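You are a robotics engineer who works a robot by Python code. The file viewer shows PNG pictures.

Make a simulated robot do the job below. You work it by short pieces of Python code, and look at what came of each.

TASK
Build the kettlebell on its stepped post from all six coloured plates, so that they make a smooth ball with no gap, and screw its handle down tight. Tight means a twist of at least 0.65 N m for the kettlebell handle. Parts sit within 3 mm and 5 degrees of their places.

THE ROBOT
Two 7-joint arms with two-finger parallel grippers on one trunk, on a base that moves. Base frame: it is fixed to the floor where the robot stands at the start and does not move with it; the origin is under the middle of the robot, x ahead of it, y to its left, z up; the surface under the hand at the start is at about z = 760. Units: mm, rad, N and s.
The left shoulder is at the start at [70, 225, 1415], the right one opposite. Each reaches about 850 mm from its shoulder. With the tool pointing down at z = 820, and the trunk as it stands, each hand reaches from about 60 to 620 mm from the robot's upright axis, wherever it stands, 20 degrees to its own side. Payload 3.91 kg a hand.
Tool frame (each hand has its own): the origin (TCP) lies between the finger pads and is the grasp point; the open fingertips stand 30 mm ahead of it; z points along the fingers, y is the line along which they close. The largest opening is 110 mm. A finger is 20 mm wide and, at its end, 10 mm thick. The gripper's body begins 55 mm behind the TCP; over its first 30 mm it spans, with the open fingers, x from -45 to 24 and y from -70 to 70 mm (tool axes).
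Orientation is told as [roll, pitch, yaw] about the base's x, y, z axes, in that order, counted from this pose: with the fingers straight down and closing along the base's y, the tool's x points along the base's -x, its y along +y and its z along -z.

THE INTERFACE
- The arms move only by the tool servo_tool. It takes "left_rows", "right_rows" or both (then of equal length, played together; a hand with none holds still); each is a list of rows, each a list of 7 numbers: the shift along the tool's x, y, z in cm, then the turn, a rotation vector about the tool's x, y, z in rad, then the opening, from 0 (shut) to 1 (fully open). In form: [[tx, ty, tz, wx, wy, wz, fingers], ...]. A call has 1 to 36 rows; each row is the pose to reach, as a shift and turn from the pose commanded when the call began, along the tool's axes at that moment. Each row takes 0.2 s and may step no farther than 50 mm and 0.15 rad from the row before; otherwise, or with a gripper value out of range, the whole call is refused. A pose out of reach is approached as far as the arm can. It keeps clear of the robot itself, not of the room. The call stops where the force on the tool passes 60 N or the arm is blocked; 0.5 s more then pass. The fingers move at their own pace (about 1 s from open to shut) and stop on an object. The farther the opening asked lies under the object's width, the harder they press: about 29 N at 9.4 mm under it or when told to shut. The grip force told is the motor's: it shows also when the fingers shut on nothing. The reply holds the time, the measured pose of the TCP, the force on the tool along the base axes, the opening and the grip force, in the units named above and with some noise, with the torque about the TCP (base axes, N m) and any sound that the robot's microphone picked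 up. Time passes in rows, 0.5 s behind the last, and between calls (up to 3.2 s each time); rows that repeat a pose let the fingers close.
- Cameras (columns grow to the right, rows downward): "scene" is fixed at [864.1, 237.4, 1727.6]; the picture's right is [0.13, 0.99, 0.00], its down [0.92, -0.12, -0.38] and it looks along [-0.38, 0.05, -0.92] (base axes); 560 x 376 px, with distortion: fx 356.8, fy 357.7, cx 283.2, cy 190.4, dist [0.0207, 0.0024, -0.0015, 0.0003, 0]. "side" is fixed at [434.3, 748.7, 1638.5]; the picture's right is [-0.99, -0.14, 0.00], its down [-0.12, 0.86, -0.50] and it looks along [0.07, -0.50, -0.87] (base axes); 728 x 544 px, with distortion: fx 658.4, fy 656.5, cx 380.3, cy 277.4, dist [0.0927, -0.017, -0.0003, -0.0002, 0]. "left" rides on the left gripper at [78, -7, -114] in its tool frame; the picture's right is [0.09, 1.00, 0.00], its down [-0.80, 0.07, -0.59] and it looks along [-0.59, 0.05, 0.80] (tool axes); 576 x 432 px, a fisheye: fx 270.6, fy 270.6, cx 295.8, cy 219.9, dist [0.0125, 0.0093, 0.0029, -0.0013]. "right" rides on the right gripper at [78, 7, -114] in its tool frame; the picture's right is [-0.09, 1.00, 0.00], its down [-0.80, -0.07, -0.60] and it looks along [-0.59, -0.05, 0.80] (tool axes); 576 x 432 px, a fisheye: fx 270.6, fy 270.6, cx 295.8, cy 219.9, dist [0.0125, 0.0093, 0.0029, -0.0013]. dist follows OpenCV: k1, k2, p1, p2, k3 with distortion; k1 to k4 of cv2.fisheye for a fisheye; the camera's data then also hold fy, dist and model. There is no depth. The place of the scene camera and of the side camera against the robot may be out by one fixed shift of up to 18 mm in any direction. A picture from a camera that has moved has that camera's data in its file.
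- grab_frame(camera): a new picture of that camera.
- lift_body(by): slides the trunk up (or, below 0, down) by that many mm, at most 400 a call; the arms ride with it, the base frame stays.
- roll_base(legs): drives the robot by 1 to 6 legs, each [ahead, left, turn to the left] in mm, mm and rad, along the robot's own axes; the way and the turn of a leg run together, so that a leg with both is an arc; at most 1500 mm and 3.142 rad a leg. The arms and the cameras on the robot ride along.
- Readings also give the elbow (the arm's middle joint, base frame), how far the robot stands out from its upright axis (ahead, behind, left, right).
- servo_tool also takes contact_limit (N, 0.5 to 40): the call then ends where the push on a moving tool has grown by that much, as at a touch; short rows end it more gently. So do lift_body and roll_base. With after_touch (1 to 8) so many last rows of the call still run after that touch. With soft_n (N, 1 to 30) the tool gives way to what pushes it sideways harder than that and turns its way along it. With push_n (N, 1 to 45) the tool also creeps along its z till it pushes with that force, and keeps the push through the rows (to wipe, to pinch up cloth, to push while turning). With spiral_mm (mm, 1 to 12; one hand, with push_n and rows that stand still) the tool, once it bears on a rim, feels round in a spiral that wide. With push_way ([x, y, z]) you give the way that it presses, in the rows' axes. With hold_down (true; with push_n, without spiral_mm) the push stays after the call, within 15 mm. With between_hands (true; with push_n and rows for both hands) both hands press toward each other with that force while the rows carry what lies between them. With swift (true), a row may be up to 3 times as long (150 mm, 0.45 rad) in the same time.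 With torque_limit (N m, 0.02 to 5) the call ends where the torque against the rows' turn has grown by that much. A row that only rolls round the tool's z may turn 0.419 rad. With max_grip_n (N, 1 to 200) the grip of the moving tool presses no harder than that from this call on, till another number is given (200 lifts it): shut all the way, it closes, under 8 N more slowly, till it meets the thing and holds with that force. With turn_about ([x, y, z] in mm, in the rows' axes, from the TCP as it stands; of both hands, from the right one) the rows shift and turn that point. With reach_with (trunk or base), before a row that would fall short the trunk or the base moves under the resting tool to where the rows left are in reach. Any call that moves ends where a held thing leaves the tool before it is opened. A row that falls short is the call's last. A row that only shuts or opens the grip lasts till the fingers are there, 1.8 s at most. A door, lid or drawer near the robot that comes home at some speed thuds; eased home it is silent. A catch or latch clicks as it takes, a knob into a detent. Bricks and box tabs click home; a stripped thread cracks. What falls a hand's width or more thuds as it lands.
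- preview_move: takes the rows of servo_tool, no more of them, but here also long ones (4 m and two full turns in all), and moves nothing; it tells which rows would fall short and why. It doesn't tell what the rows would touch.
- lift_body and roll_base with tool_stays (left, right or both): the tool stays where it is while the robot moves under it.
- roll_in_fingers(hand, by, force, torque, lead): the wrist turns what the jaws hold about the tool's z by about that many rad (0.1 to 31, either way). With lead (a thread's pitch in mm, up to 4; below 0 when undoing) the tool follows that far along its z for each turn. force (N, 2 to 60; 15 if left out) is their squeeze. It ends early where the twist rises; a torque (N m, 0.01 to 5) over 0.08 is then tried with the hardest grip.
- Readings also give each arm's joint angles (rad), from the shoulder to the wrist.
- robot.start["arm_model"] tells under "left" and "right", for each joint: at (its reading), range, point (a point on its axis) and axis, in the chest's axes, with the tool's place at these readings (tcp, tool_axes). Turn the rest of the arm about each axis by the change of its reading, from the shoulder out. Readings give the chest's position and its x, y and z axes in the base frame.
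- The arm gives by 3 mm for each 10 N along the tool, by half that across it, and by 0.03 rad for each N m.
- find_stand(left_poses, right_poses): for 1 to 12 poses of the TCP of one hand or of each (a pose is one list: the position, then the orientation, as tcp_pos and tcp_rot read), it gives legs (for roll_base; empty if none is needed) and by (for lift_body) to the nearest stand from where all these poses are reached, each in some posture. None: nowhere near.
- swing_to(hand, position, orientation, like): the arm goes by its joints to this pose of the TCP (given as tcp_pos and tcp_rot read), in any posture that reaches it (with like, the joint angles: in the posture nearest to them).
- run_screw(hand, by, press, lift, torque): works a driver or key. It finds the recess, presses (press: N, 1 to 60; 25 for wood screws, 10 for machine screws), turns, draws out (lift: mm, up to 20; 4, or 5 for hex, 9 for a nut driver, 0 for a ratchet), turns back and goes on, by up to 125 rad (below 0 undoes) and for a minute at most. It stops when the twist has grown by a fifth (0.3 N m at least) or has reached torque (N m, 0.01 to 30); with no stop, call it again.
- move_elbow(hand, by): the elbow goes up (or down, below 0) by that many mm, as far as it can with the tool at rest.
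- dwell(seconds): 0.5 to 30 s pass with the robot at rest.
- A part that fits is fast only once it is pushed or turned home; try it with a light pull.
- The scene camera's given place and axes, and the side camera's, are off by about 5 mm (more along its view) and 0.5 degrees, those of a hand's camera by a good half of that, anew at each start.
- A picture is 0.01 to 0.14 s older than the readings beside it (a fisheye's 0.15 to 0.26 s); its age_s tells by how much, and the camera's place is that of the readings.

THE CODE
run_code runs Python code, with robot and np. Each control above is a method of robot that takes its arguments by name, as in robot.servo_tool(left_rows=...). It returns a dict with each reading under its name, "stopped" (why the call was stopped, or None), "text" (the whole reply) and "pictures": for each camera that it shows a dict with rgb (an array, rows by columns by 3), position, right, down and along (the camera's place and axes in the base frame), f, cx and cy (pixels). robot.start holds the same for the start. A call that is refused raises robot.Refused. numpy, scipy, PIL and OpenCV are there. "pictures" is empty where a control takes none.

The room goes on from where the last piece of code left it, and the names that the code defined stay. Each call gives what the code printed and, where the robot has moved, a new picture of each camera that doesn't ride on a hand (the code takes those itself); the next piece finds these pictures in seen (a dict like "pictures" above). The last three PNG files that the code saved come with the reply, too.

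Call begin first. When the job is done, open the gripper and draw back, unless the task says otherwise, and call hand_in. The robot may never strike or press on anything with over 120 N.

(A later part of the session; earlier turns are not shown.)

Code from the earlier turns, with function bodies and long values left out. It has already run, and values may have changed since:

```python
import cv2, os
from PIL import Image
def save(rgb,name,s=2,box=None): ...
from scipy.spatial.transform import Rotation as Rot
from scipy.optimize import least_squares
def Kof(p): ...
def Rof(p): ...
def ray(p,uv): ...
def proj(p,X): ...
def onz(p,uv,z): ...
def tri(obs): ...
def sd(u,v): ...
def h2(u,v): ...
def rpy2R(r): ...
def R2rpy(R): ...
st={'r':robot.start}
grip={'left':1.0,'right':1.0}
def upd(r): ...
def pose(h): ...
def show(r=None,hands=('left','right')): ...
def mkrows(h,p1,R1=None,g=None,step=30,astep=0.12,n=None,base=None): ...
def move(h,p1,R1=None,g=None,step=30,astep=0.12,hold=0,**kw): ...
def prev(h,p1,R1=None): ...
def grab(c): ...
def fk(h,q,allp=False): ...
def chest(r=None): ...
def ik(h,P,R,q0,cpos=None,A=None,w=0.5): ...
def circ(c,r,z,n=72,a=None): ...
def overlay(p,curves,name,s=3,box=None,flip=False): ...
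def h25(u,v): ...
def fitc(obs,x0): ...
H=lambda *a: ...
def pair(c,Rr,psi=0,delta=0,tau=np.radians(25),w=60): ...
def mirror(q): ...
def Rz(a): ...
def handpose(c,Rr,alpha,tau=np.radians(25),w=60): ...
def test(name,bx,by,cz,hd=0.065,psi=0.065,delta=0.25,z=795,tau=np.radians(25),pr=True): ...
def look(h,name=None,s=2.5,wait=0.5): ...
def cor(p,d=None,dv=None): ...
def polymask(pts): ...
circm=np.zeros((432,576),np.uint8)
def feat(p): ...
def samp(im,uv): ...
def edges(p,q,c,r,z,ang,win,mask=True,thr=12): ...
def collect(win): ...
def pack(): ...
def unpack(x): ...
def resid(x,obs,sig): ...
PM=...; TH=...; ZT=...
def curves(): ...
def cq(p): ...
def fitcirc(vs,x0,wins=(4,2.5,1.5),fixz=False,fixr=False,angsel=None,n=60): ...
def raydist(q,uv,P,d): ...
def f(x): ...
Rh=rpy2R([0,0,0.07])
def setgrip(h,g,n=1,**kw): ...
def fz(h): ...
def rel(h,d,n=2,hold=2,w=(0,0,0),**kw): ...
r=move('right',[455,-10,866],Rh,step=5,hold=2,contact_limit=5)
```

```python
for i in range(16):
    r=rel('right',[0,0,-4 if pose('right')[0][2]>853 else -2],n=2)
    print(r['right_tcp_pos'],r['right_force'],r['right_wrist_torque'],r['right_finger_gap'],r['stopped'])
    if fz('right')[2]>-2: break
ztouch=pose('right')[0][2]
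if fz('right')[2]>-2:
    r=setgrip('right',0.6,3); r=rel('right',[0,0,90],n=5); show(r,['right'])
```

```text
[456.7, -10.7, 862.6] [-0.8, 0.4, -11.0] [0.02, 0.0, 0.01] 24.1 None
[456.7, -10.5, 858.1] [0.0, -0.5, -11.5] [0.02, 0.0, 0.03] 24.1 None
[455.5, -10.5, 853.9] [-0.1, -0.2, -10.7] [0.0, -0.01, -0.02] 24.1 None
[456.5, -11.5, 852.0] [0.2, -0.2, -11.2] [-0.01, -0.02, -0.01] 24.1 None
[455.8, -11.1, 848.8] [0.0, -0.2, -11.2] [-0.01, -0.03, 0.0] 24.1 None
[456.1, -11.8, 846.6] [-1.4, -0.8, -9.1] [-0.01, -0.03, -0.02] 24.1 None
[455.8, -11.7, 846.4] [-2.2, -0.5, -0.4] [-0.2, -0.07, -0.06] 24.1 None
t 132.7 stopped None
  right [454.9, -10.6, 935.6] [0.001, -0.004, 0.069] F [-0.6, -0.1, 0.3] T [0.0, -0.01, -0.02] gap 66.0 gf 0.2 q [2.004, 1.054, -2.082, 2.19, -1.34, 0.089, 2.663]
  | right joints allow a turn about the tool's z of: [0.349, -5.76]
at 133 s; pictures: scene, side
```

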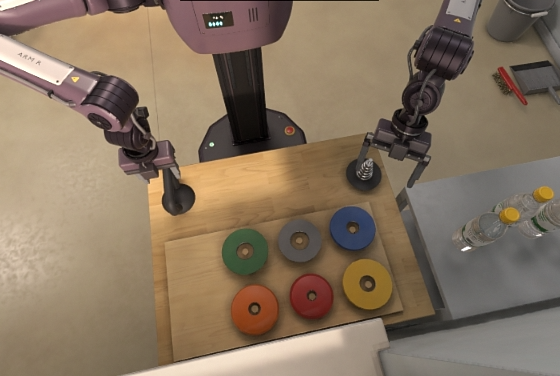

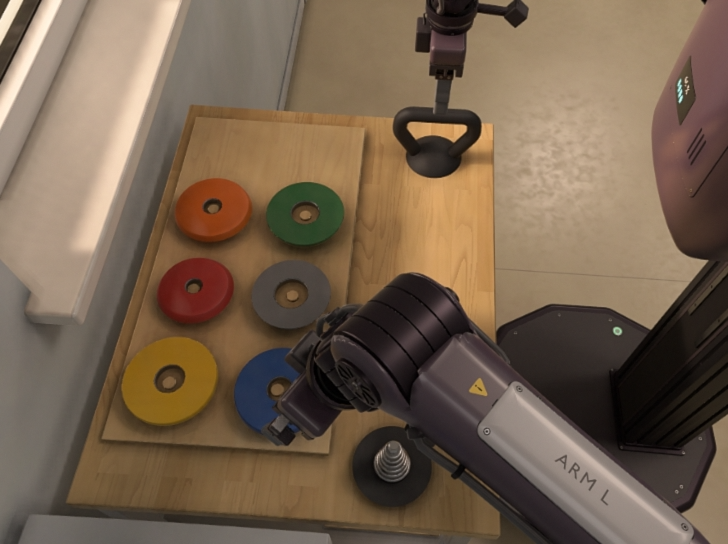

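```python
def move2(T,g=None,step=25,astep=0.11,hold=1,**kw):
    n=max(len(mkrows(h,*T[h],step=step,astep=astep)) for h in T); a={}
    for h in T:
        if g is not None: grip[h]=g
        rows=mkrows(h,*T[h],n=n); a[h+'_rows']=rows+[rows[-1]]*hold
    return upd(robot.servo_tool(**a,**kw))
def prev2(T):
    n=max(len(mkrows(h,*T[h],step=45,astep=0.14)) for h in T)
    print(robot.preview_move(**{h+'_rows':mkrows(h,*T[h],n=n) for h in T})['text'])
W=72.; PSI=0.065
r=move2({'left':(np.array([520,420,990.]),rpy2R([0,-0.44,-1.0])),'right':(np.array([520,40,960.]),rpy2R([0,-0.44,1.0]))},g=W/110); show(r)
r=upd(robot.roll_base(legs=[[0,185,0]])); show(r); print(r['robot x, y, heading'],r['chest position'])
T=pair([*PM['gray'][:2],860],60,PSI,0.2,w=W); prev2(T)
```

```text
t 135.3 stopped None
  left [521.5, 418.1, 990.9] [-0.003, -0.437, -0.994] F [0.8, 0.3, -0.7] T [-0.04, 0.0, 0.03] gap 71.8 gf 0.0 q [1.443, 1.086, -1.318, 1.995, -1.29, 0.07, 1.426]
  right [520.6, 40.5, 957.8] [-0.001, -0.433, 1.0] F [-0.8, -1.3, 0.7] T [-0.02, -0.03, -0.01] gap 72.0 gf 0.0 q [1.972, 1.189, -2.051, 2.142, -0.967, 0.059, 1.59]
  | left joints allow a turn about the tool's z of: [4.363, -1.571]
  | right joints allow a turn about the tool's z of: [1.396, -4.538]
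t 137.3 stopped None
  left [505.4, 606.6, 992.0] [-0.002, -0.44, -0.984] F [0.5, -0.2, 0.3] T [0.0, -0.02, 0.0] gap 71.8 gf 0.1 q [1.443, 1.086, -1.318, 1.995, -1.29, 0.07, 1.426]
  right [509.4, 227.8, 958.9] [-0.002, -0.433, 1.009] F [-0.4, 0.2, 0.5] T [-0.02, 0.0, 0.0] gap 72.0 gf 0.0 q [1.972, 1.187, -2.051, 2.142, -0.967, 0.061, 1.592]
[40.4, 394.3, 0.078] [45.4, 392.4, 1204.5]
every row is in reach
at 137 s; pictures: scene, side
```

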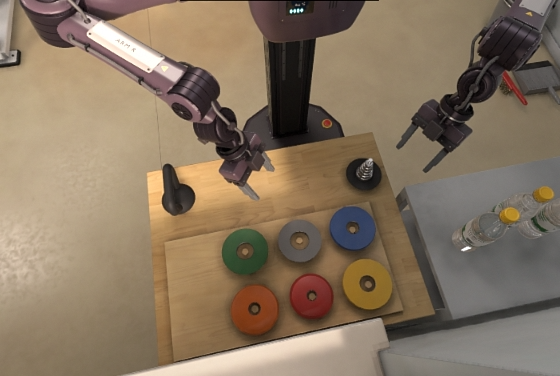

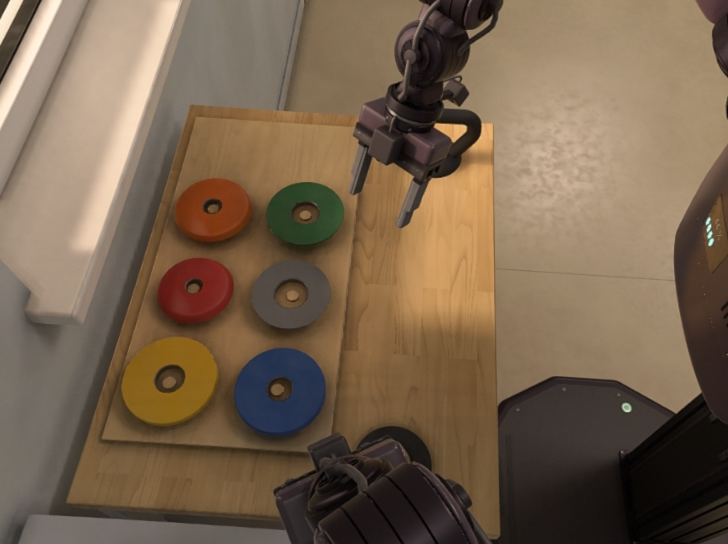

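```python
def tips(h,w=None):
    P,R=pose(h); w=w or st['r'][h+'_finger_gap']
    return np.array([P+R@[-10,s*w/2,30] for s in (-1,1)])
def err2(T):
    for h in T:
        P,R=pose(h); print('  err',h,T[h][0]-P,Rot.from_matrix(T[h][1]@R.T).as_rotvec()*1000)
r=move2(T); show(r); err2(T)
T=pair([*PM['gray'][:2],820],63,PSI,0.2,w=W)
r=move2(T,step=12); show(r); err2(T)
pl=look('left'); pr=look('right',wait=0)
def fingeredges(h):
    P,R=pose(h); w=st['r'][h+'_finger_gap']
    return np.array([P+R@[x,s*w/2,z] for s in (-1,1) for x in (-10,10) for z in (30,20,10,0)])
overlay(cor(pl),curves()+[fingeredges('left')],'l.png',3.5,(120,60,480,290)); overlay(cor(pr),curves()+[fingeredges('right')],'r.png',3.5,(120,60,480,290));
```

```text
t 140.8 stopped None
  left [615.3, 379.9, 882.2] [0.003, -0.431, -1.304] F [0.5, 0.0, 0.6] T [0.0, 0.05, -0.02] gap 71.8 gf 0.1 q [1.377, 0.225, -1.534, 1.168, -1.098, 0.019, 1.091]
  right [625.5, 242.9, 882.6] [0.001, -0.441, 1.431] F [-1.2, 0.2, 0.8] T [-0.02, 0.04, 0.02] gap 72.0 gf 0.1 q [1.733, 0.764, -2.108, 1.468, -0.778, 0.407, 1.028]
  | left joints allow a turn about the tool's z of: [4.887, -2.269]
  | right joints allow a turn about the tool's z of: [2.269, -4.189]
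  err left [-0.69  1.16  0.76] [-5.86  1.23 -3.06]
  err right [-2.01  1.75  0.36] [-4.75 -0.26  4.37]
t 142.7 stopped None
  left [611.5, 385.0, 841.5] [-0.004, -0.438, -1.304] F [-0.1, 1.1, -0.1] T [0.01, 0.01, 0.0] gap 71.8 gf 0.1 q [1.309, 0.225, -1.559, 1.131, -1.031, 0.007, 1.037]
  right [621.4, 240.2, 841.7] [0.004, -0.432, 1.44] F [-0.3, 0.1, -0.4] T [-0.01, -0.02, 0.0] gap 72.0 gf 0.1 q [1.649, 0.745, -2.117, 1.422, -0.728, 0.382, 0.991]
  | left joints allow a turn about the tool's z of: [4.712, -2.793]
  | right joints allow a turn about the tool's z of: [2.269, -4.189]
  err left [ 2.14 -0.36  1.46] [ 2.56 -3.06 -0.1 ]
  err right [1.59 0.78 1.26] [ 3.81 -4.17 -5.89]
at 143 s; pictures: scene, side, l.png, r.png
```

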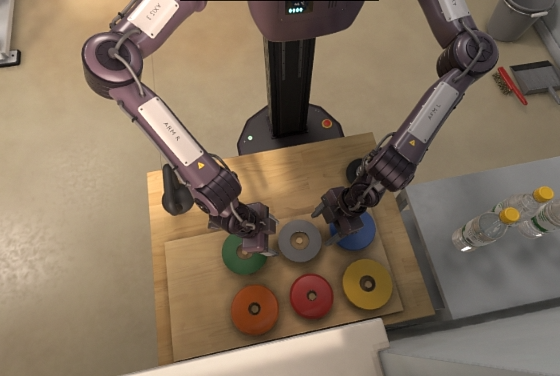

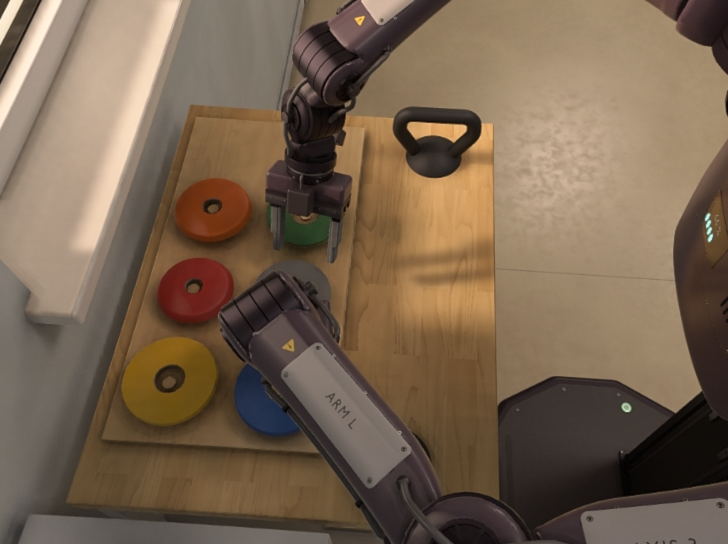

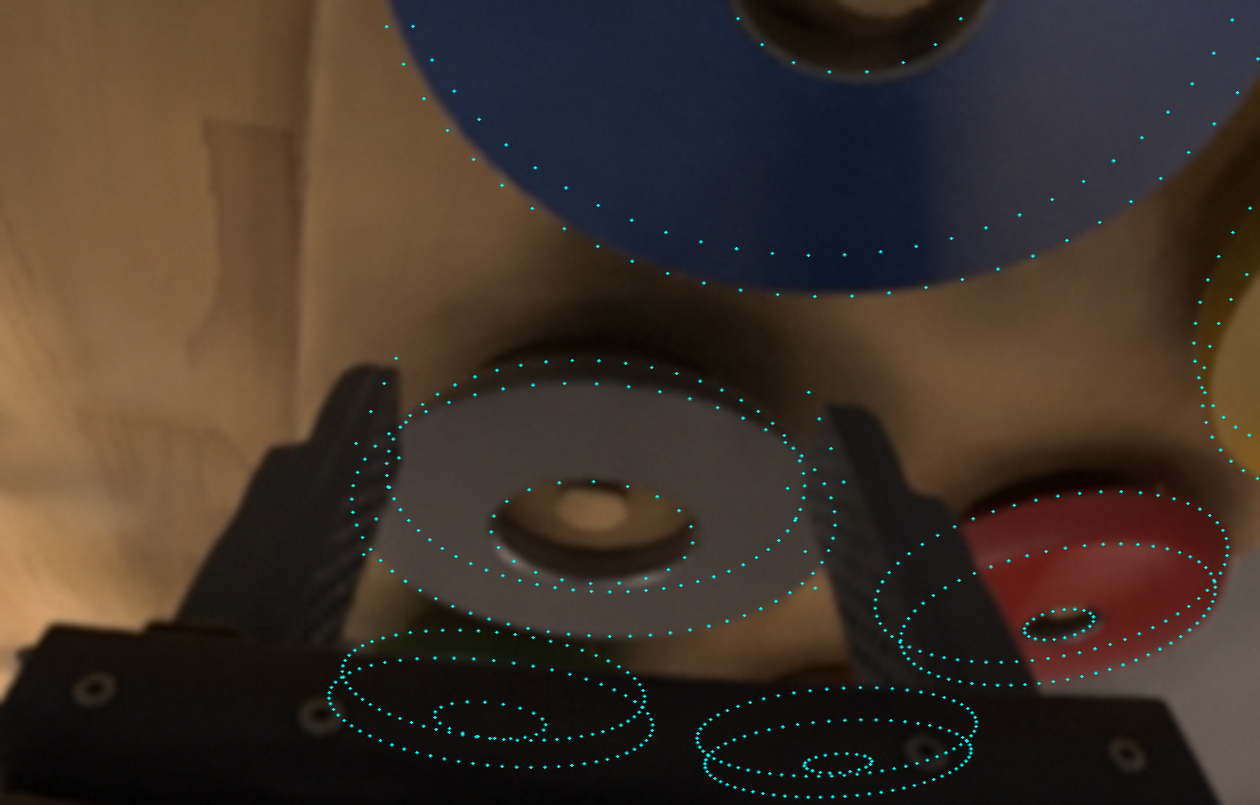

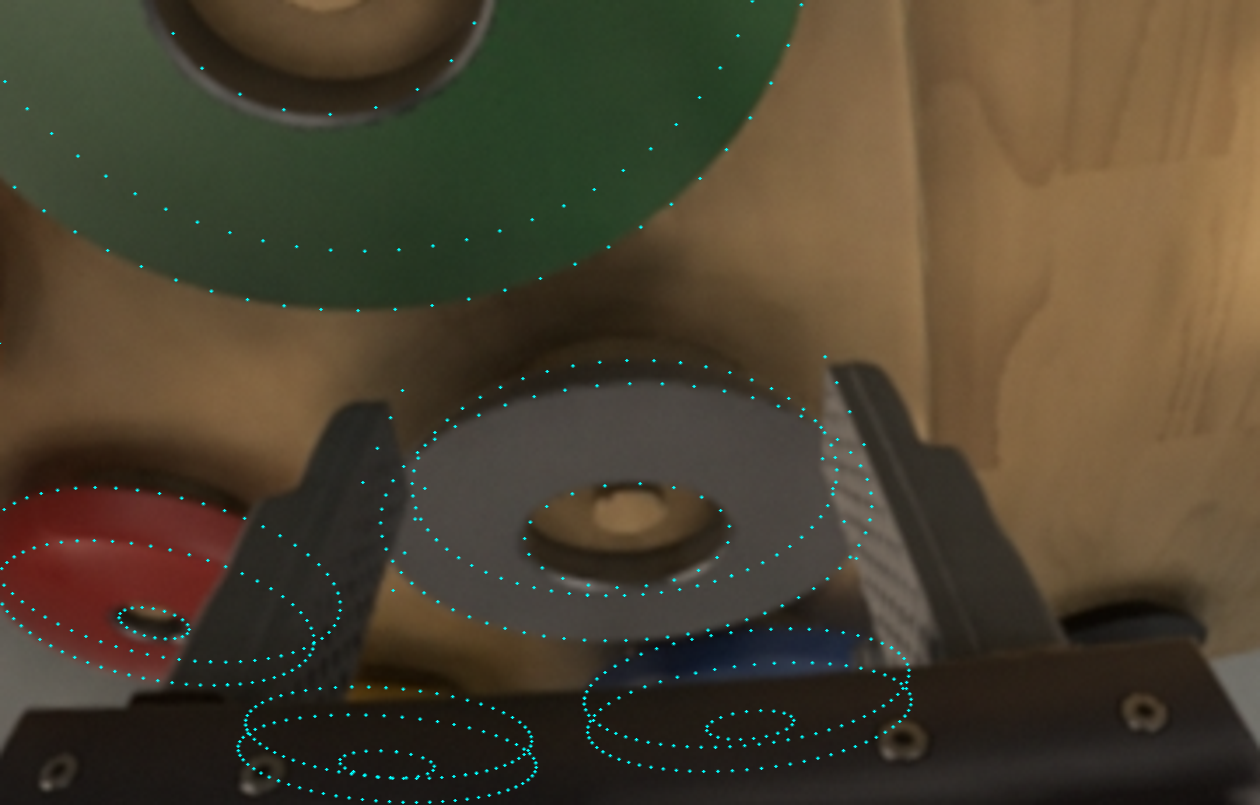

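```python
T=pair([*PM['gray'][:2],789.5],61.5,PSI,0.2,w=W)
r=move2(T,step=6,contact_limit=5); show(r); err2(T)
def rad(c): 
    for h in ('left','right'):
        t=tips(h); print('  tips',h,'r',np.linalg.norm(t[:,:2]-c[:2],axis=1),'z',t[:,2])
rad(PM['gray'])
def still(n): return {h+'_rows':[[0,0,0,0,0,0,grip[h]]]*n for h in ('left','right')}
if r['stopped'] is None:
    r=upd(robot.servo_tool(**still(10),push_n=10,between_hands=True)); show(r); rad(PM['gray'])
def look2(extra=None,box=(150,80,450,280),s=3.5,name='lr.png'):
    pl=look('left'); pr=look('right',wait=0)
    a=overlay(cor(pl),extra or [],'l_.png',s,box); b=overlay(cor(pr),extra or [],'r_.png',s,box)
    os.remove('l_.png'); os.remove('r_.png')
    Image.fromarray(np.vstack([a,b])).save(name); return pl,pr
def pc(k,c,zt): return [circ(c,PM[k][2],zt,48),circ(c,PM[k][4],zt,20)]
pl,pr=look2(pc('gray',PM['gray'],ZT))
```

```text
t 145.0 stopped None
  left [614.0, 383.2, 811.3] [-0.004, -0.438, -1.304] F [-0.7, 0.4, 0.2] T [0.02, 0.01, 0.01] gap 71.8 gf 0.1 q [1.258, 0.185, -1.59, 1.04, -0.974, 0.014, 0.983]
  right [623.3, 244.3, 813.1] [-0.005, -0.434, 1.435] F [0.3, 1.1, -0.1] T [0.0, -0.03, -0.03] gap 72.0 gf 0.1 q [1.569, 0.705, -2.122, 1.358, -0.663, 0.361, 0.984]
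  | left joints allow a turn about the tool's z of: [4.712, -2.967]
  | right joints allow a turn about the tool's z of: [2.269, -4.189]
  err left [ 0.12 -0.34  1.16] [ 2.56 -3.06 -0.1 ]
  err right [-0.06 -1.5  -0.64] [2.92 4.18 2.9 ]
  tips left r [61.76 61.64] z [788.5  788.24]
  tips right r [60.44 60.24] z [790.25 789.92]
t 147.2 stopped None
  left [615.7, 371.6, 810.3] [0.005, -0.426, -1.301] F [-1.7, 9.5, 0.2] T [0.12, 0.04, 0.14] gap 72.5 gf 2.2 q [1.26, 0.14, -1.592, 1.002, -0.977, 0.0, 0.99]
  right [623.1, 255.4, 813.0] [-0.005, -0.425, 1.42] F [2.2, -9.6, 0.0] T [-0.16, -0.04, -0.24] gap 72.8 gf 2.3 q [1.562, 0.682, -2.105, 1.365, -0.674, 0.33, 1.018]
  | left joints allow a turn about the tool's z of: [4.712, -2.967]
  | right joints allow a turn about the tool's z of: [2.269, -4.189]
  tips left r [53.74 52.5 ] z [786.95 787.28]
  tips right r [51.93 52.86] z [789.96 789.63]
at 148 s; pictures: scene, side, lr.png
```

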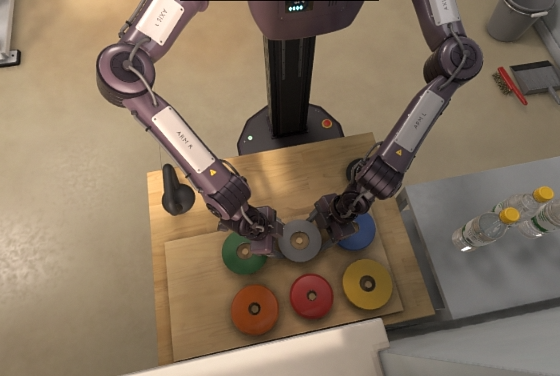

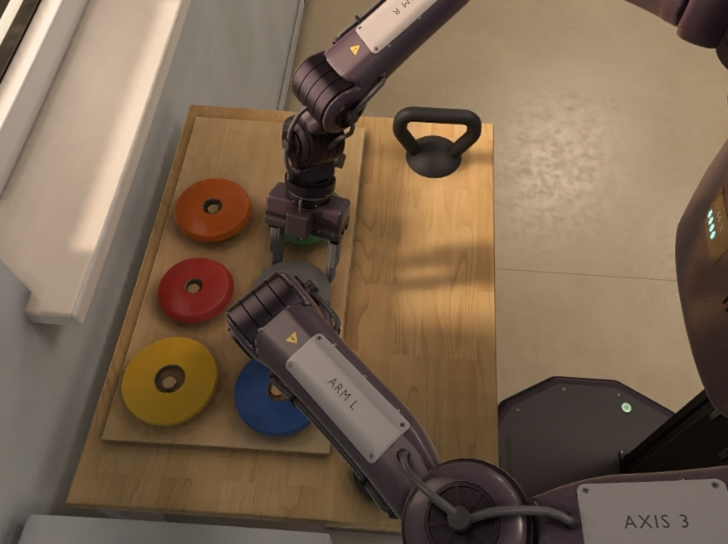

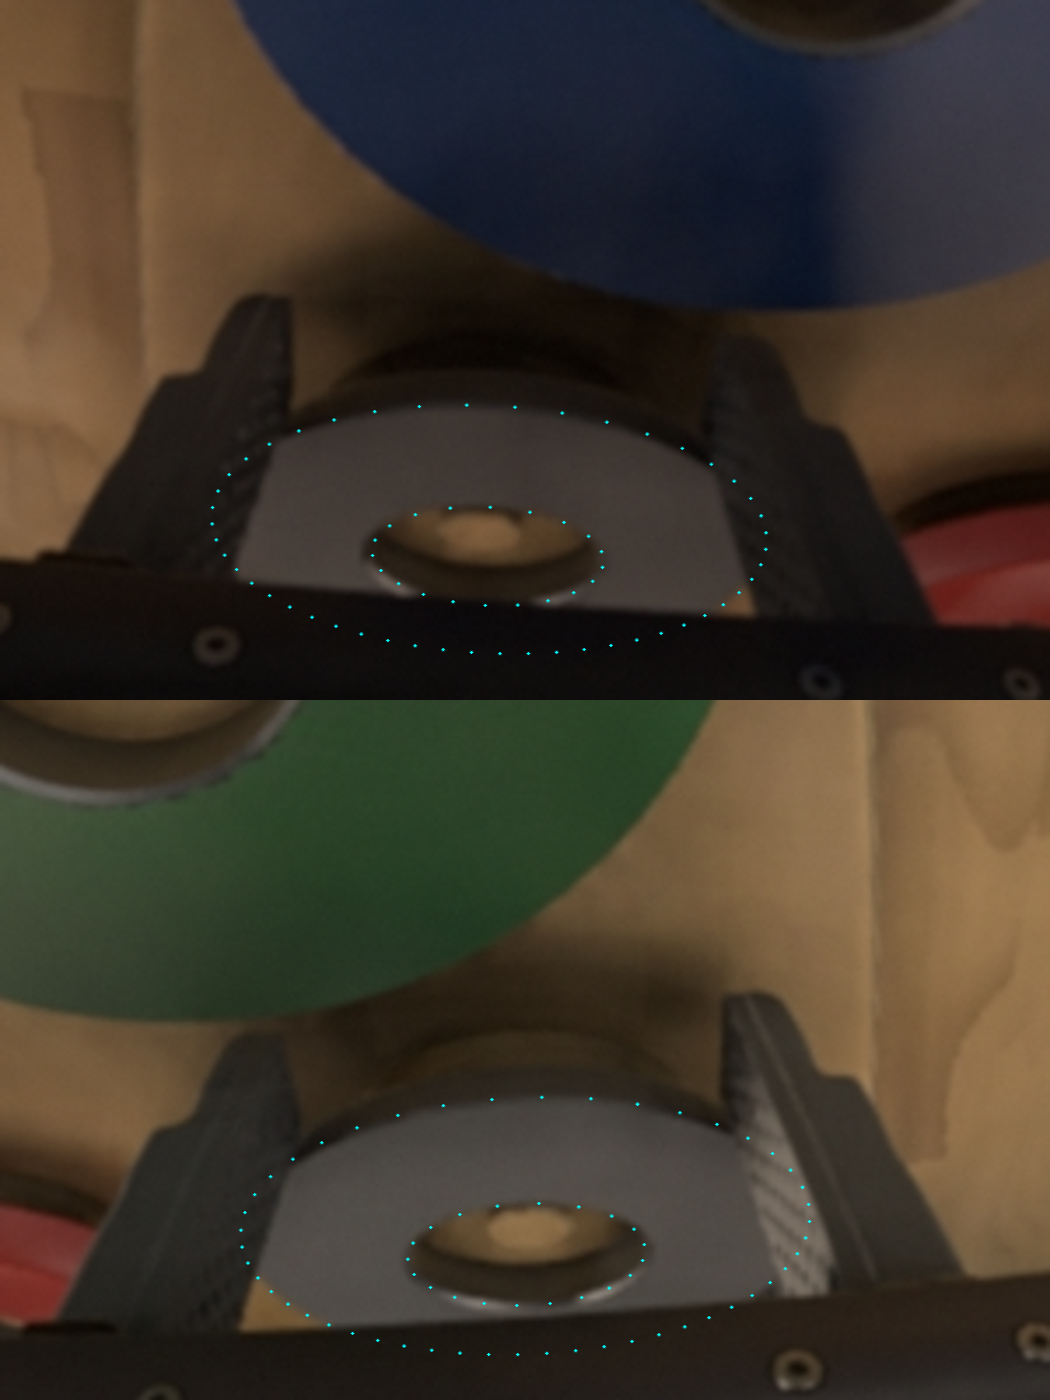

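```python
HH=('left','right')
RN={h:T[h][1] for h in HH}
def carry(d,step=4,push=20,hold=2,dl=(0,0,0),dr=(0,0,0),**kw):
    d=np.array(d,float); n=max(1,int(np.ceil(np.linalg.norm(d)/step))); a={}
    for h,e in (('left',dl),('right',dr)):
        t=RN[h].T@(d+np.array(e,float))/10
        rows=[[*map(float,t*i/n),0,0,0,grip[h]] for i in range(1,n+1)]; a[h+'_rows']=rows+[rows[-1]]*hold
    if push: kw.update(push_n=push,between_hands=True)
    return upd(robot.servo_tool(**a,**kw))
def brief(r=None):
    r=r or st['r']; L,R_=np.array(r['left_tcp_pos']),np.array(r['right_tcp_pos'])
    print('mid',(L+R_)/2,'L-R',L-R_,'FL',r['left_force'],'FR',r['right_force'],'sum',np.array(r['left_force'])+r['right_force'],'gap',r['left_finger_gap'],r['right_finger_gap'],r['stopped'] or '')
    for l in r['text'].split('\n'):
        if not l.startswith(('time','left_','right_','trunk travel','robot x','stands out','chest ','left joints allow','right joints allow')): print('  |',l)
def mid(): return (pose('left')[0]+pose('right')[0])/2
r=carry([0,0,0],hold=6); brief(); rad(PM['gray'])
m0=mid()
r=carry([0,0,7],step=2); brief(); rad(PM['gray'])
r=upd(robot.dwell(seconds=2)); brief()
pl,pr=look2(pc('gray',PM['gray'][:2]+(mid()-m0)[:2],ZT+(mid()-m0)[2]))
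```

```text
mid [620.4 314.1 811.1] L-R [ -7.8 112.   -2.4] FL [-3.9, 20.0, 0.8] FR [3.1, -19.8, -0.1] sum [-0.8  0.2  0.7] gap 73.4 73.9 
  tips left r [52.71 52.06] z [786.39 786.66]
  tips right r [51.67 50.34] z [789.2  788.39]
mid [620.4 313.2 816.6] L-R [ -6.8 113.6  -1. ] FL [-2.7, 19.1, -3.7] FR [2.2, -19.7, -3.4] sum [-0.5 -0.6 -7.1] gap 73.4 73.9 
  tips left r [52.2  52.38] z [792.57 792.7 ]
  tips right r [52.5  51.99] z [793.81 793.34]
mid [620.3 313.2 816.6] L-R [ -6.8 113.6  -1. ] FL [-2.5, 19.8, -4.1] FR [3.1, -19.5, -3.7] sum [ 0.6  0.3 -7.8] gap 73.4 73.9
at 153 s; pictures: scene, side, lr.png
```

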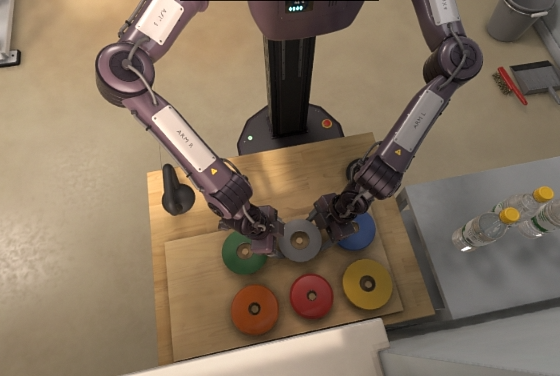

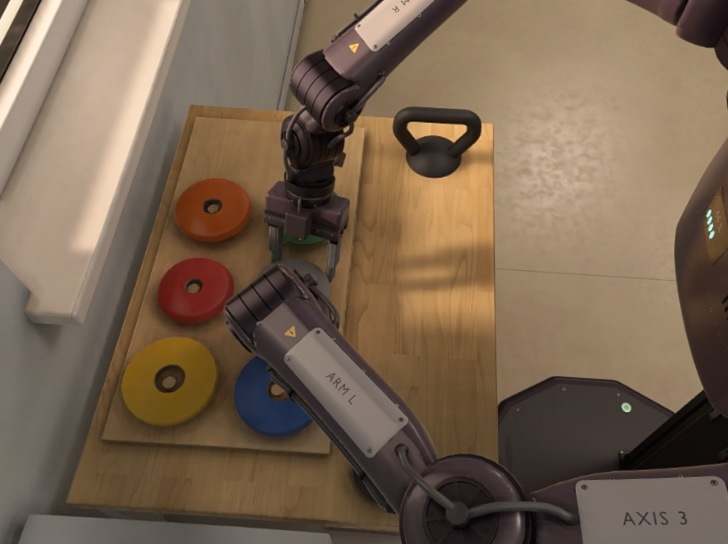

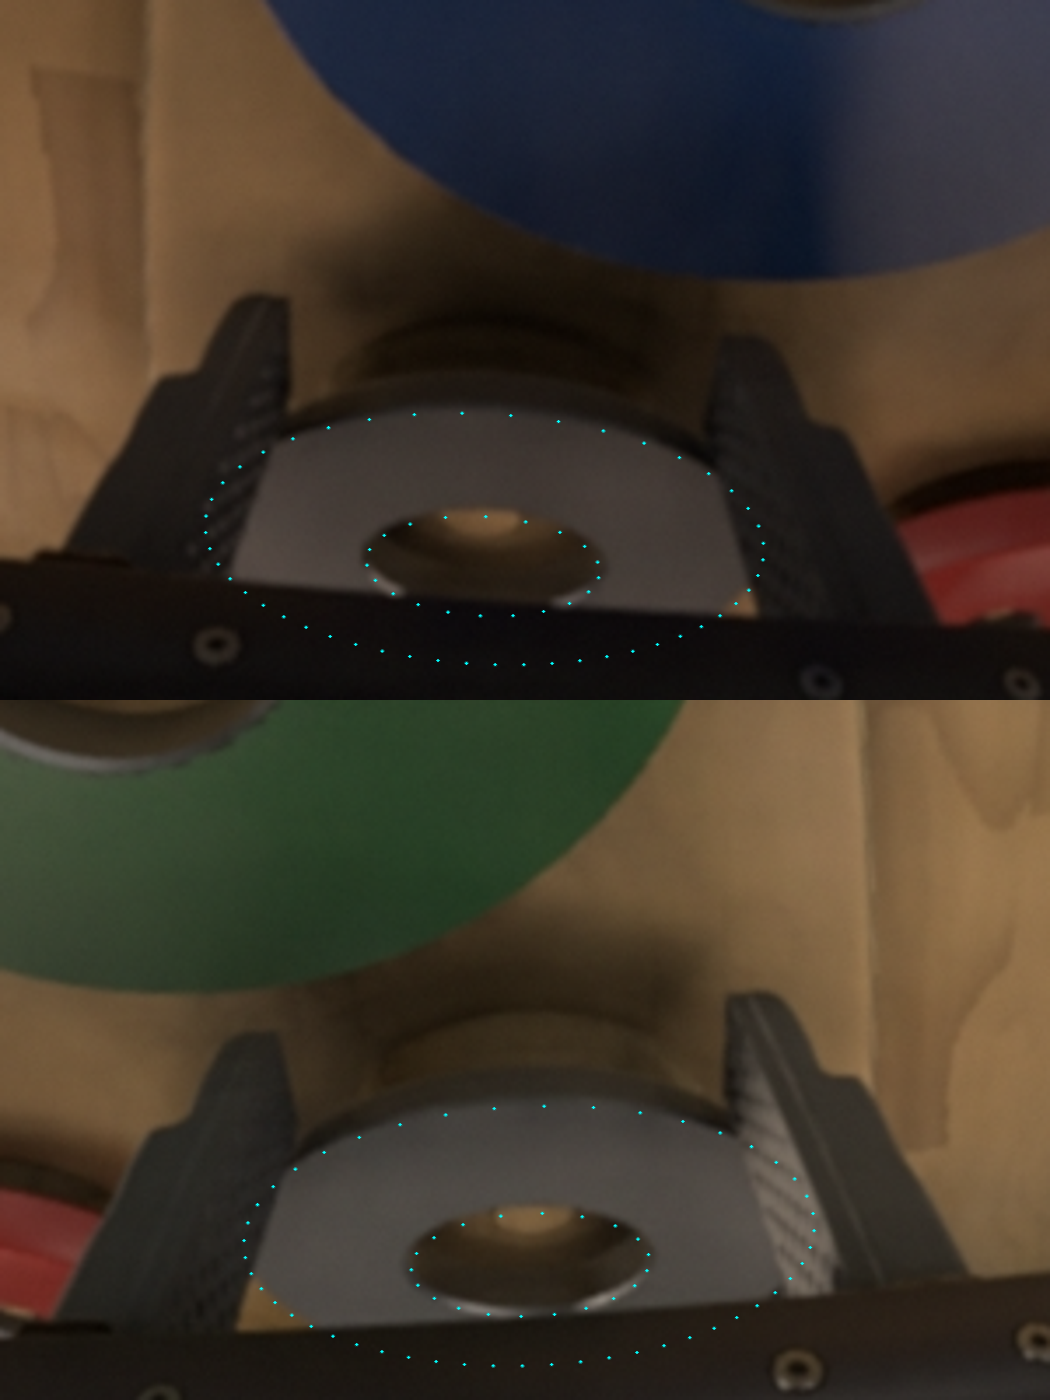

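```python
BODY={'left':polymask([(190,1080),(190,880),(250,670),(300,580),(330,585),(1130,640),(1170,660),(1255,930),(1255,1080)]),'right':polymask([(185,1080),(185,940),(255,740),(300,645),(330,645),(1160,598),(1210,640),(1305,920),(1305,1080)])}
def setmask(p):
    h=p['cam']; P,R=p['pose']; w=st['r'][h+'_finger_gap']; m=BODY[h].copy()
    for s in (-1,1):
        pts=np.array([P+R@[x,s*(w/2+t),z] for x in (-10,10) for t in (0,14) for z in (30,0,-55)])
        cv2.fillConvexPoly(m,cv2.convexHull(proj(cor(p),pts).round().astype(np.int32)),1)
    p['mask']=cv2.dilate(m,np.ones((4,4)))|(1-circm)
def fitplate(k,ps,x0,wins=(5,3,1.5),tilt=False,occ=None):
    x=np.r_[x0,0,0].astype(float); rt,rb,rh=PM[k][2:5]
    for p in ps:
        if p['cam'] in HH: setmask(p)
    def pts(y,r,dz,a):
        C=circ((0,0),r,dz,a=a); return C@Rot.from_rotvec([y[3],y[4],0]).as_matrix().T+y[:3]
    for win in wins:
        ob=[]
        for p in ps:
            q=cor(p); ang=np.linspace(0,2*np.pi,72,endpoint=False)
            nrm=np.c_[np.cos(ang),np.sin(ang),np.full(72,(rb-rt)/TH)]; nrm/=np.linalg.norm(nrm,axis=1)[:,None]
            V=q['position']-circ(x[:2],rt,x[2],a=ang); V/=np.linalg.norm(V,axis=1)[:,None]; fac=(nrm*V).sum(1)
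            near=(np.c_[np.cos(ang),np.sin(ang)]*V[:,:2]).sum(1)>-0.3
            for r_,dz,sel in ((rt,0,(fac<-0.05)|(k in('gray','green'))),(rb,-TH,(fac>0.15)&(k not in('gray','green'))),(rh,0,near if p['cam'] in HH else near|True)):
                if sel.sum()==0: continue
                a,uv,n=edges(p,q,x[:2],r_,x[2]+dz,ang[sel],win,thr=8)
                if len(a): ob.append((q,r_,dz,a,uv,n))
        def f(y): return np.r_[np.concatenate([((proj(q,pts(y,r_,dz,a))-uv)*n).sum(1) for q,r_,dz,a,uv,n in ob]),y[3:]*(20 if tilt else 1e4)]
        s=least_squares(f,x,loss='cauchy',f_scale=win/4); x=s.x
    return x,np.median(abs(s.fun)),len(s.fun)
x,e,n=fitplate('gray',[pl,pr],[*PM['gray'][:2],ZT+4]); print(x,e,n); off=x[:3]-mid(); print('off',off)
r=carry([0,0,35],step=4); brief()
r=carry([-70,60,15],step=6); brief()
def track(k,**kw):
    pl=look('left'); pr=look('right',wait=0); x,e,n=fitplate(k,[pl,pr],mid()+off,**kw); print('plate',x[:3],'tilt',x[3:]*57.3,'res %.2f'%e,n,'off',x[:3]-mid())
    return x[:3],pl,pr
def ov2(pl,pr,extra,box=(150,80,450,280),s=3.5,name='lr.png'):
    a=overlay(cor(pl),extra,'l_.png',s,box); b=overlay(cor(pr),extra,'r_.png',s,box); os.remove('l_.png'); os.remove('r_.png')
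    Image.fromarray(np.vstack([a,b])).save(name)
x,pl,pr=track('gray'); ov2(pl,pr,pc('gray',x,x[2]))
```

```text
[632.8  312.69 806.24   0.     0.  ] 0.2444495918063627 101
off [ 12.5   -0.51 -10.31]
mid [620.65 312.75 851.2 ] L-R [ -6.5 113.1  -1.6] FL [-3.5, 19.9, -1.9] FR [2.3, -19.3, -3.2] sum [-1.2  0.6 -5.1] gap 73.5 73.8 
mid [550.25 373.9  866.3 ] L-R [ -7.5 112.6  -1. ] FL [-2.7, 20.1, -3.7] FR [3.1, -21.1, -3.5] sum [ 0.4 -1.  -7.2] gap 73.8 73.9 
plate [564.29 373.92 857.15] tilt [-0.  0.] res 0.40 102 off [14.14 -0.13 -9.1 ]
at 160 s; pictures: scene, side, lr.png
```

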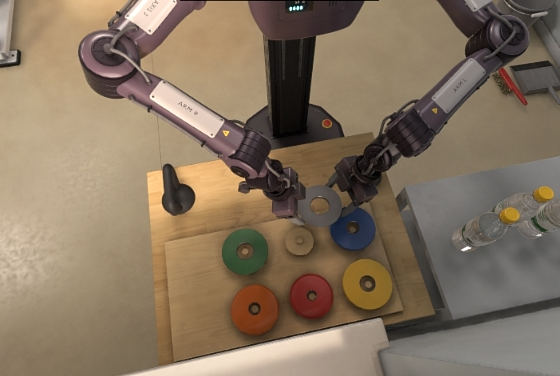

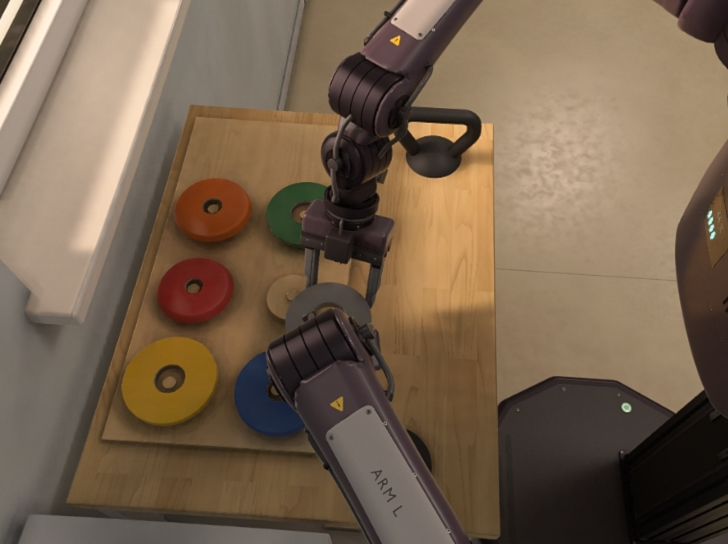

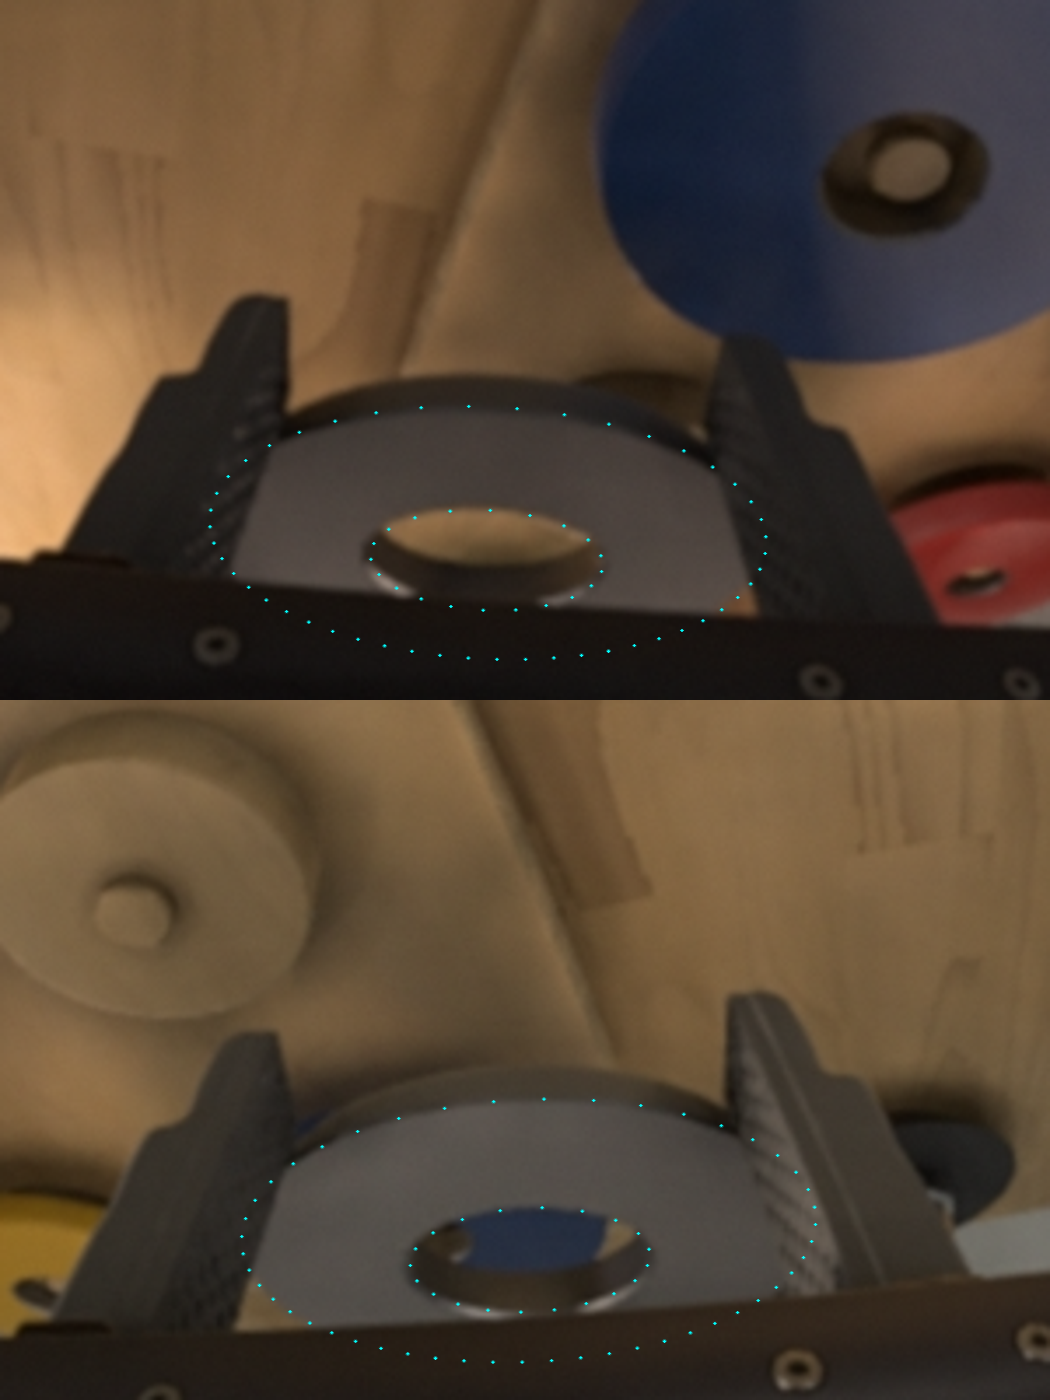

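```python
POST=np.array([454.3,531.6]); ZB=774.4
off=np.array([13.3,-0.3,-9.7])
def prevd(d):
    prev2({h:(pose(h)[0]+d,pose(h)[1]) for h in HH})
r=carry([0,0,898-(mid()+off)[2]],step=5); brief()
d=np.r_[POST,898]-(mid()+off); prevd(d)
r=carry(d*0.5,step=7); brief()
d=np.r_[POST,898]-(mid()+off)
r=carry(d,step=7); brief(); show()
def postc(): return [circ(POST,51.6,ZB,48),circ(POST,6,863,10)]+[circ(POST,22.6-2.5*i,ZB+11.5*(i+1)-2,20) for i in range(6)]
x,pl,pr=track('gray'); ov2(pl,pr,pc('gray',x,x[2])+postc(),box=(150,50,450,270))
```

```text
mid [549.6  374.05 907.65] L-R [ -8.2 111.7  -1.3] FL [-2.3, 20.1, -2.2] FR [2.4, -19.6, -4.2] sum [ 0.1  0.5 -6.4] gap 73.8 73.9 
every row is in reach
mid [495.1  452.65 907.5 ] L-R [ -7.2 111.7  -0.8] FL [-2.5, 20.0, -4.2] FR [1.3, -19.1, -3.3] sum [-1.2  0.9 -7.5] gap 73.9 74.0 
mid [441.25 533.6  907.6 ] L-R [ -7.9 111.8   0.4] FL [-1.9, 18.9, -3.8] FR [2.0, -19.5, -2.8] sum [ 0.1 -0.6 -6.6] gap 74.2 74.3 
t 169.5 stopped None
  left [437.3, 589.5, 907.8] [0.004, -0.419, -1.289] F [-1.9, 18.9, -3.8] T [0.29, -0.02, 0.42] gap 74.2 gf 6.1 q [1.185, 1.152, -1.344, 2.11, -1.157, -0.021, 1.101]
  right [445.2, 477.7, 907.4] [-0.003, -0.407, 1.413] F [2.0, -19.5, -2.8] T [-0.32, 0.14, -0.48] gap 74.3 gf 6.2 q [1.597, 0.405, -1.806, 1.916, -0.942, -0.122, 1.7]
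  | left joints allow a turn about the tool's z of: [4.014, -1.92]
  | right joints allow a turn about the tool's z of: [1.396, -5.061]
plate [453.87 532.41 899.93] tilt [0. 0.] res 0.33 98 off [12.87 -1.34 -7.72]
at 170 s; pictures: scene, side, lr.png
```

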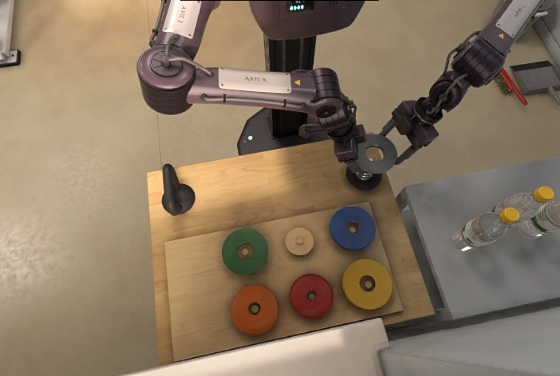

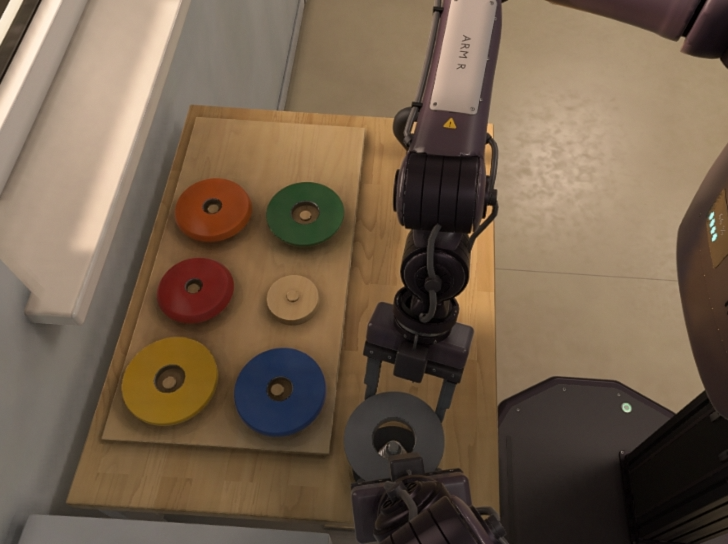

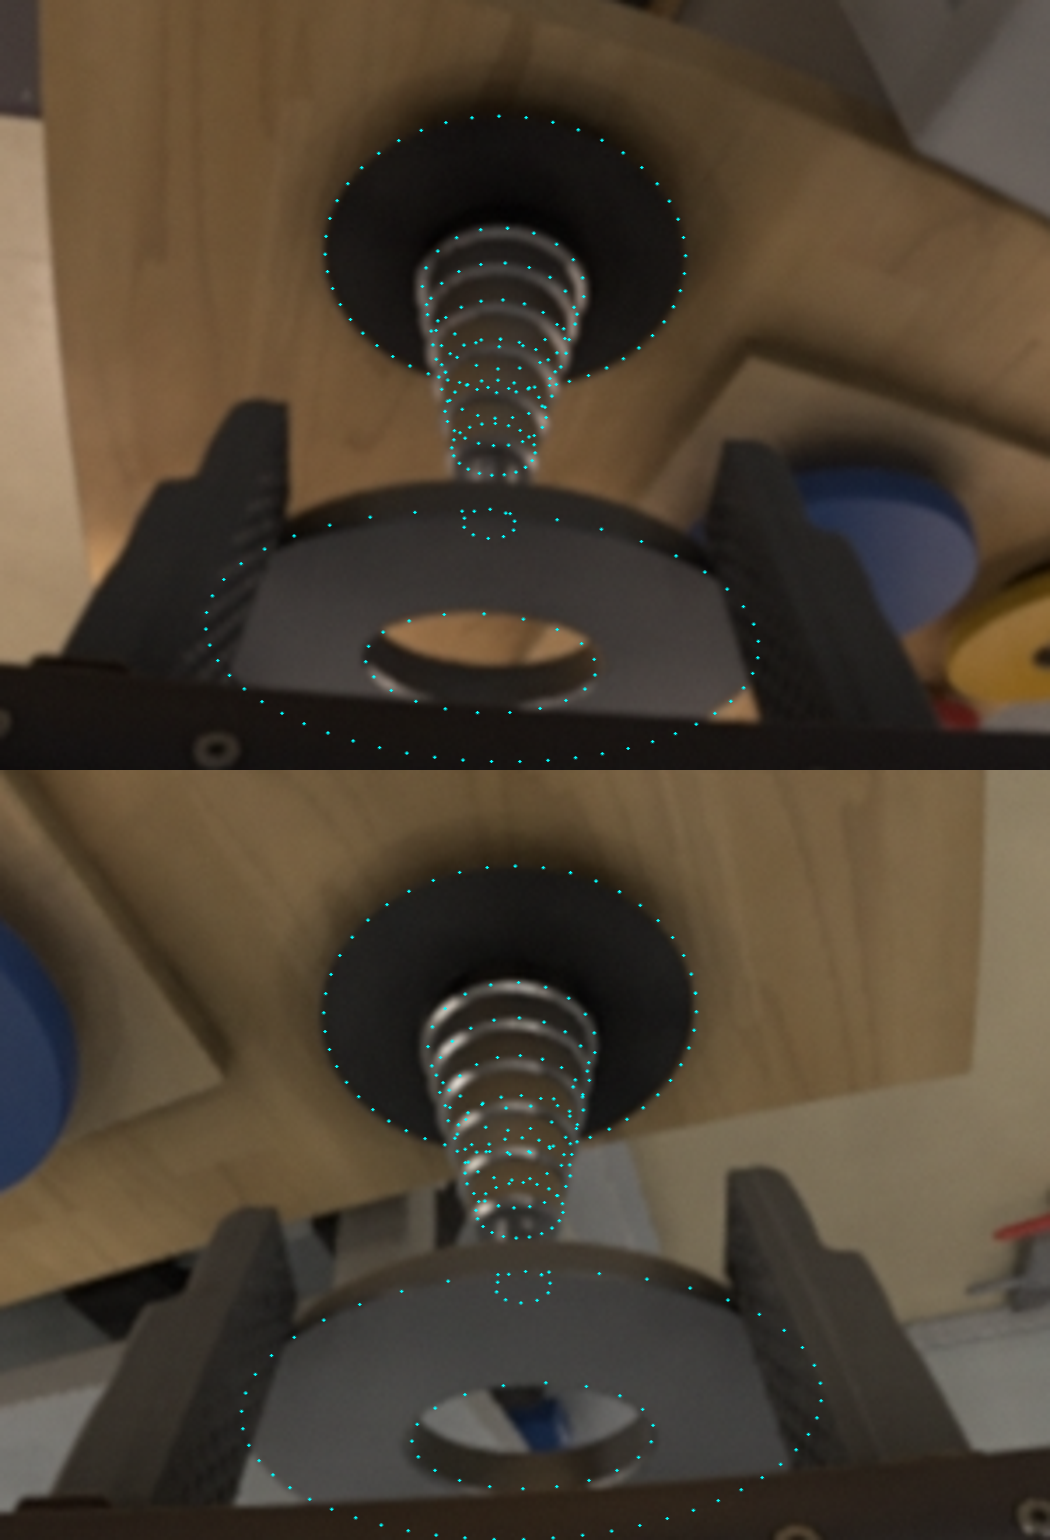

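```python
def fsum(): r=st['r']; return np.array(r['left_force'])+r['right_force']
off=x-mid()
for zt in (855,820,803):
    r=carry(np.r_[POST,zt]-x,step=4); brief()
    x,pl,pr=track('gray'); off=x-mid()
    if fsum()[2]>-3: break
ov2(pl,pr,pc('gray',x,x[2])+postc(),box=(150,80,450,280))
```

```text
mid [442.25 533.35 863.55] L-R [ -8.3 111.1   1.7] FL [-1.9, 20.2, -3.5] FR [2.4, -19.7, -3.0] sum [ 0.5  0.5 -6.5] gap 74.2 74.3 
plate [454.66 532.38 855.25] tilt [0. 0.] res 0.42 99 off [12.46 -0.97 -8.35]
mid [441.45 533.1  827.55] L-R [ -9.3 112.    0.3] FL [-1.9, 19.4, -3.6] FR [1.7, -19.3, -3.1] sum [-0.2  0.1 -6.7] gap 74.2 74.3 
plate [453.79 530.76 820.01] tilt [0. 0.] res 0.47 100 off [12.29 -2.44 -7.49]
mid [442.6  532.15 812.15] L-R [ -8.4 111.3   0.3] FL [-1.6, 20.5, -2.8] FR [2.2, -20.0, -3.9] sum [ 0.6  0.5 -6.7] gap 74.2 73.8 
plate [454.01 531.14 801.95] tilt [0. 0.] res 0.48 100 off [ 11.41  -1.11 -10.05]
at 178 s; pictures: scene, side, lr.png
```

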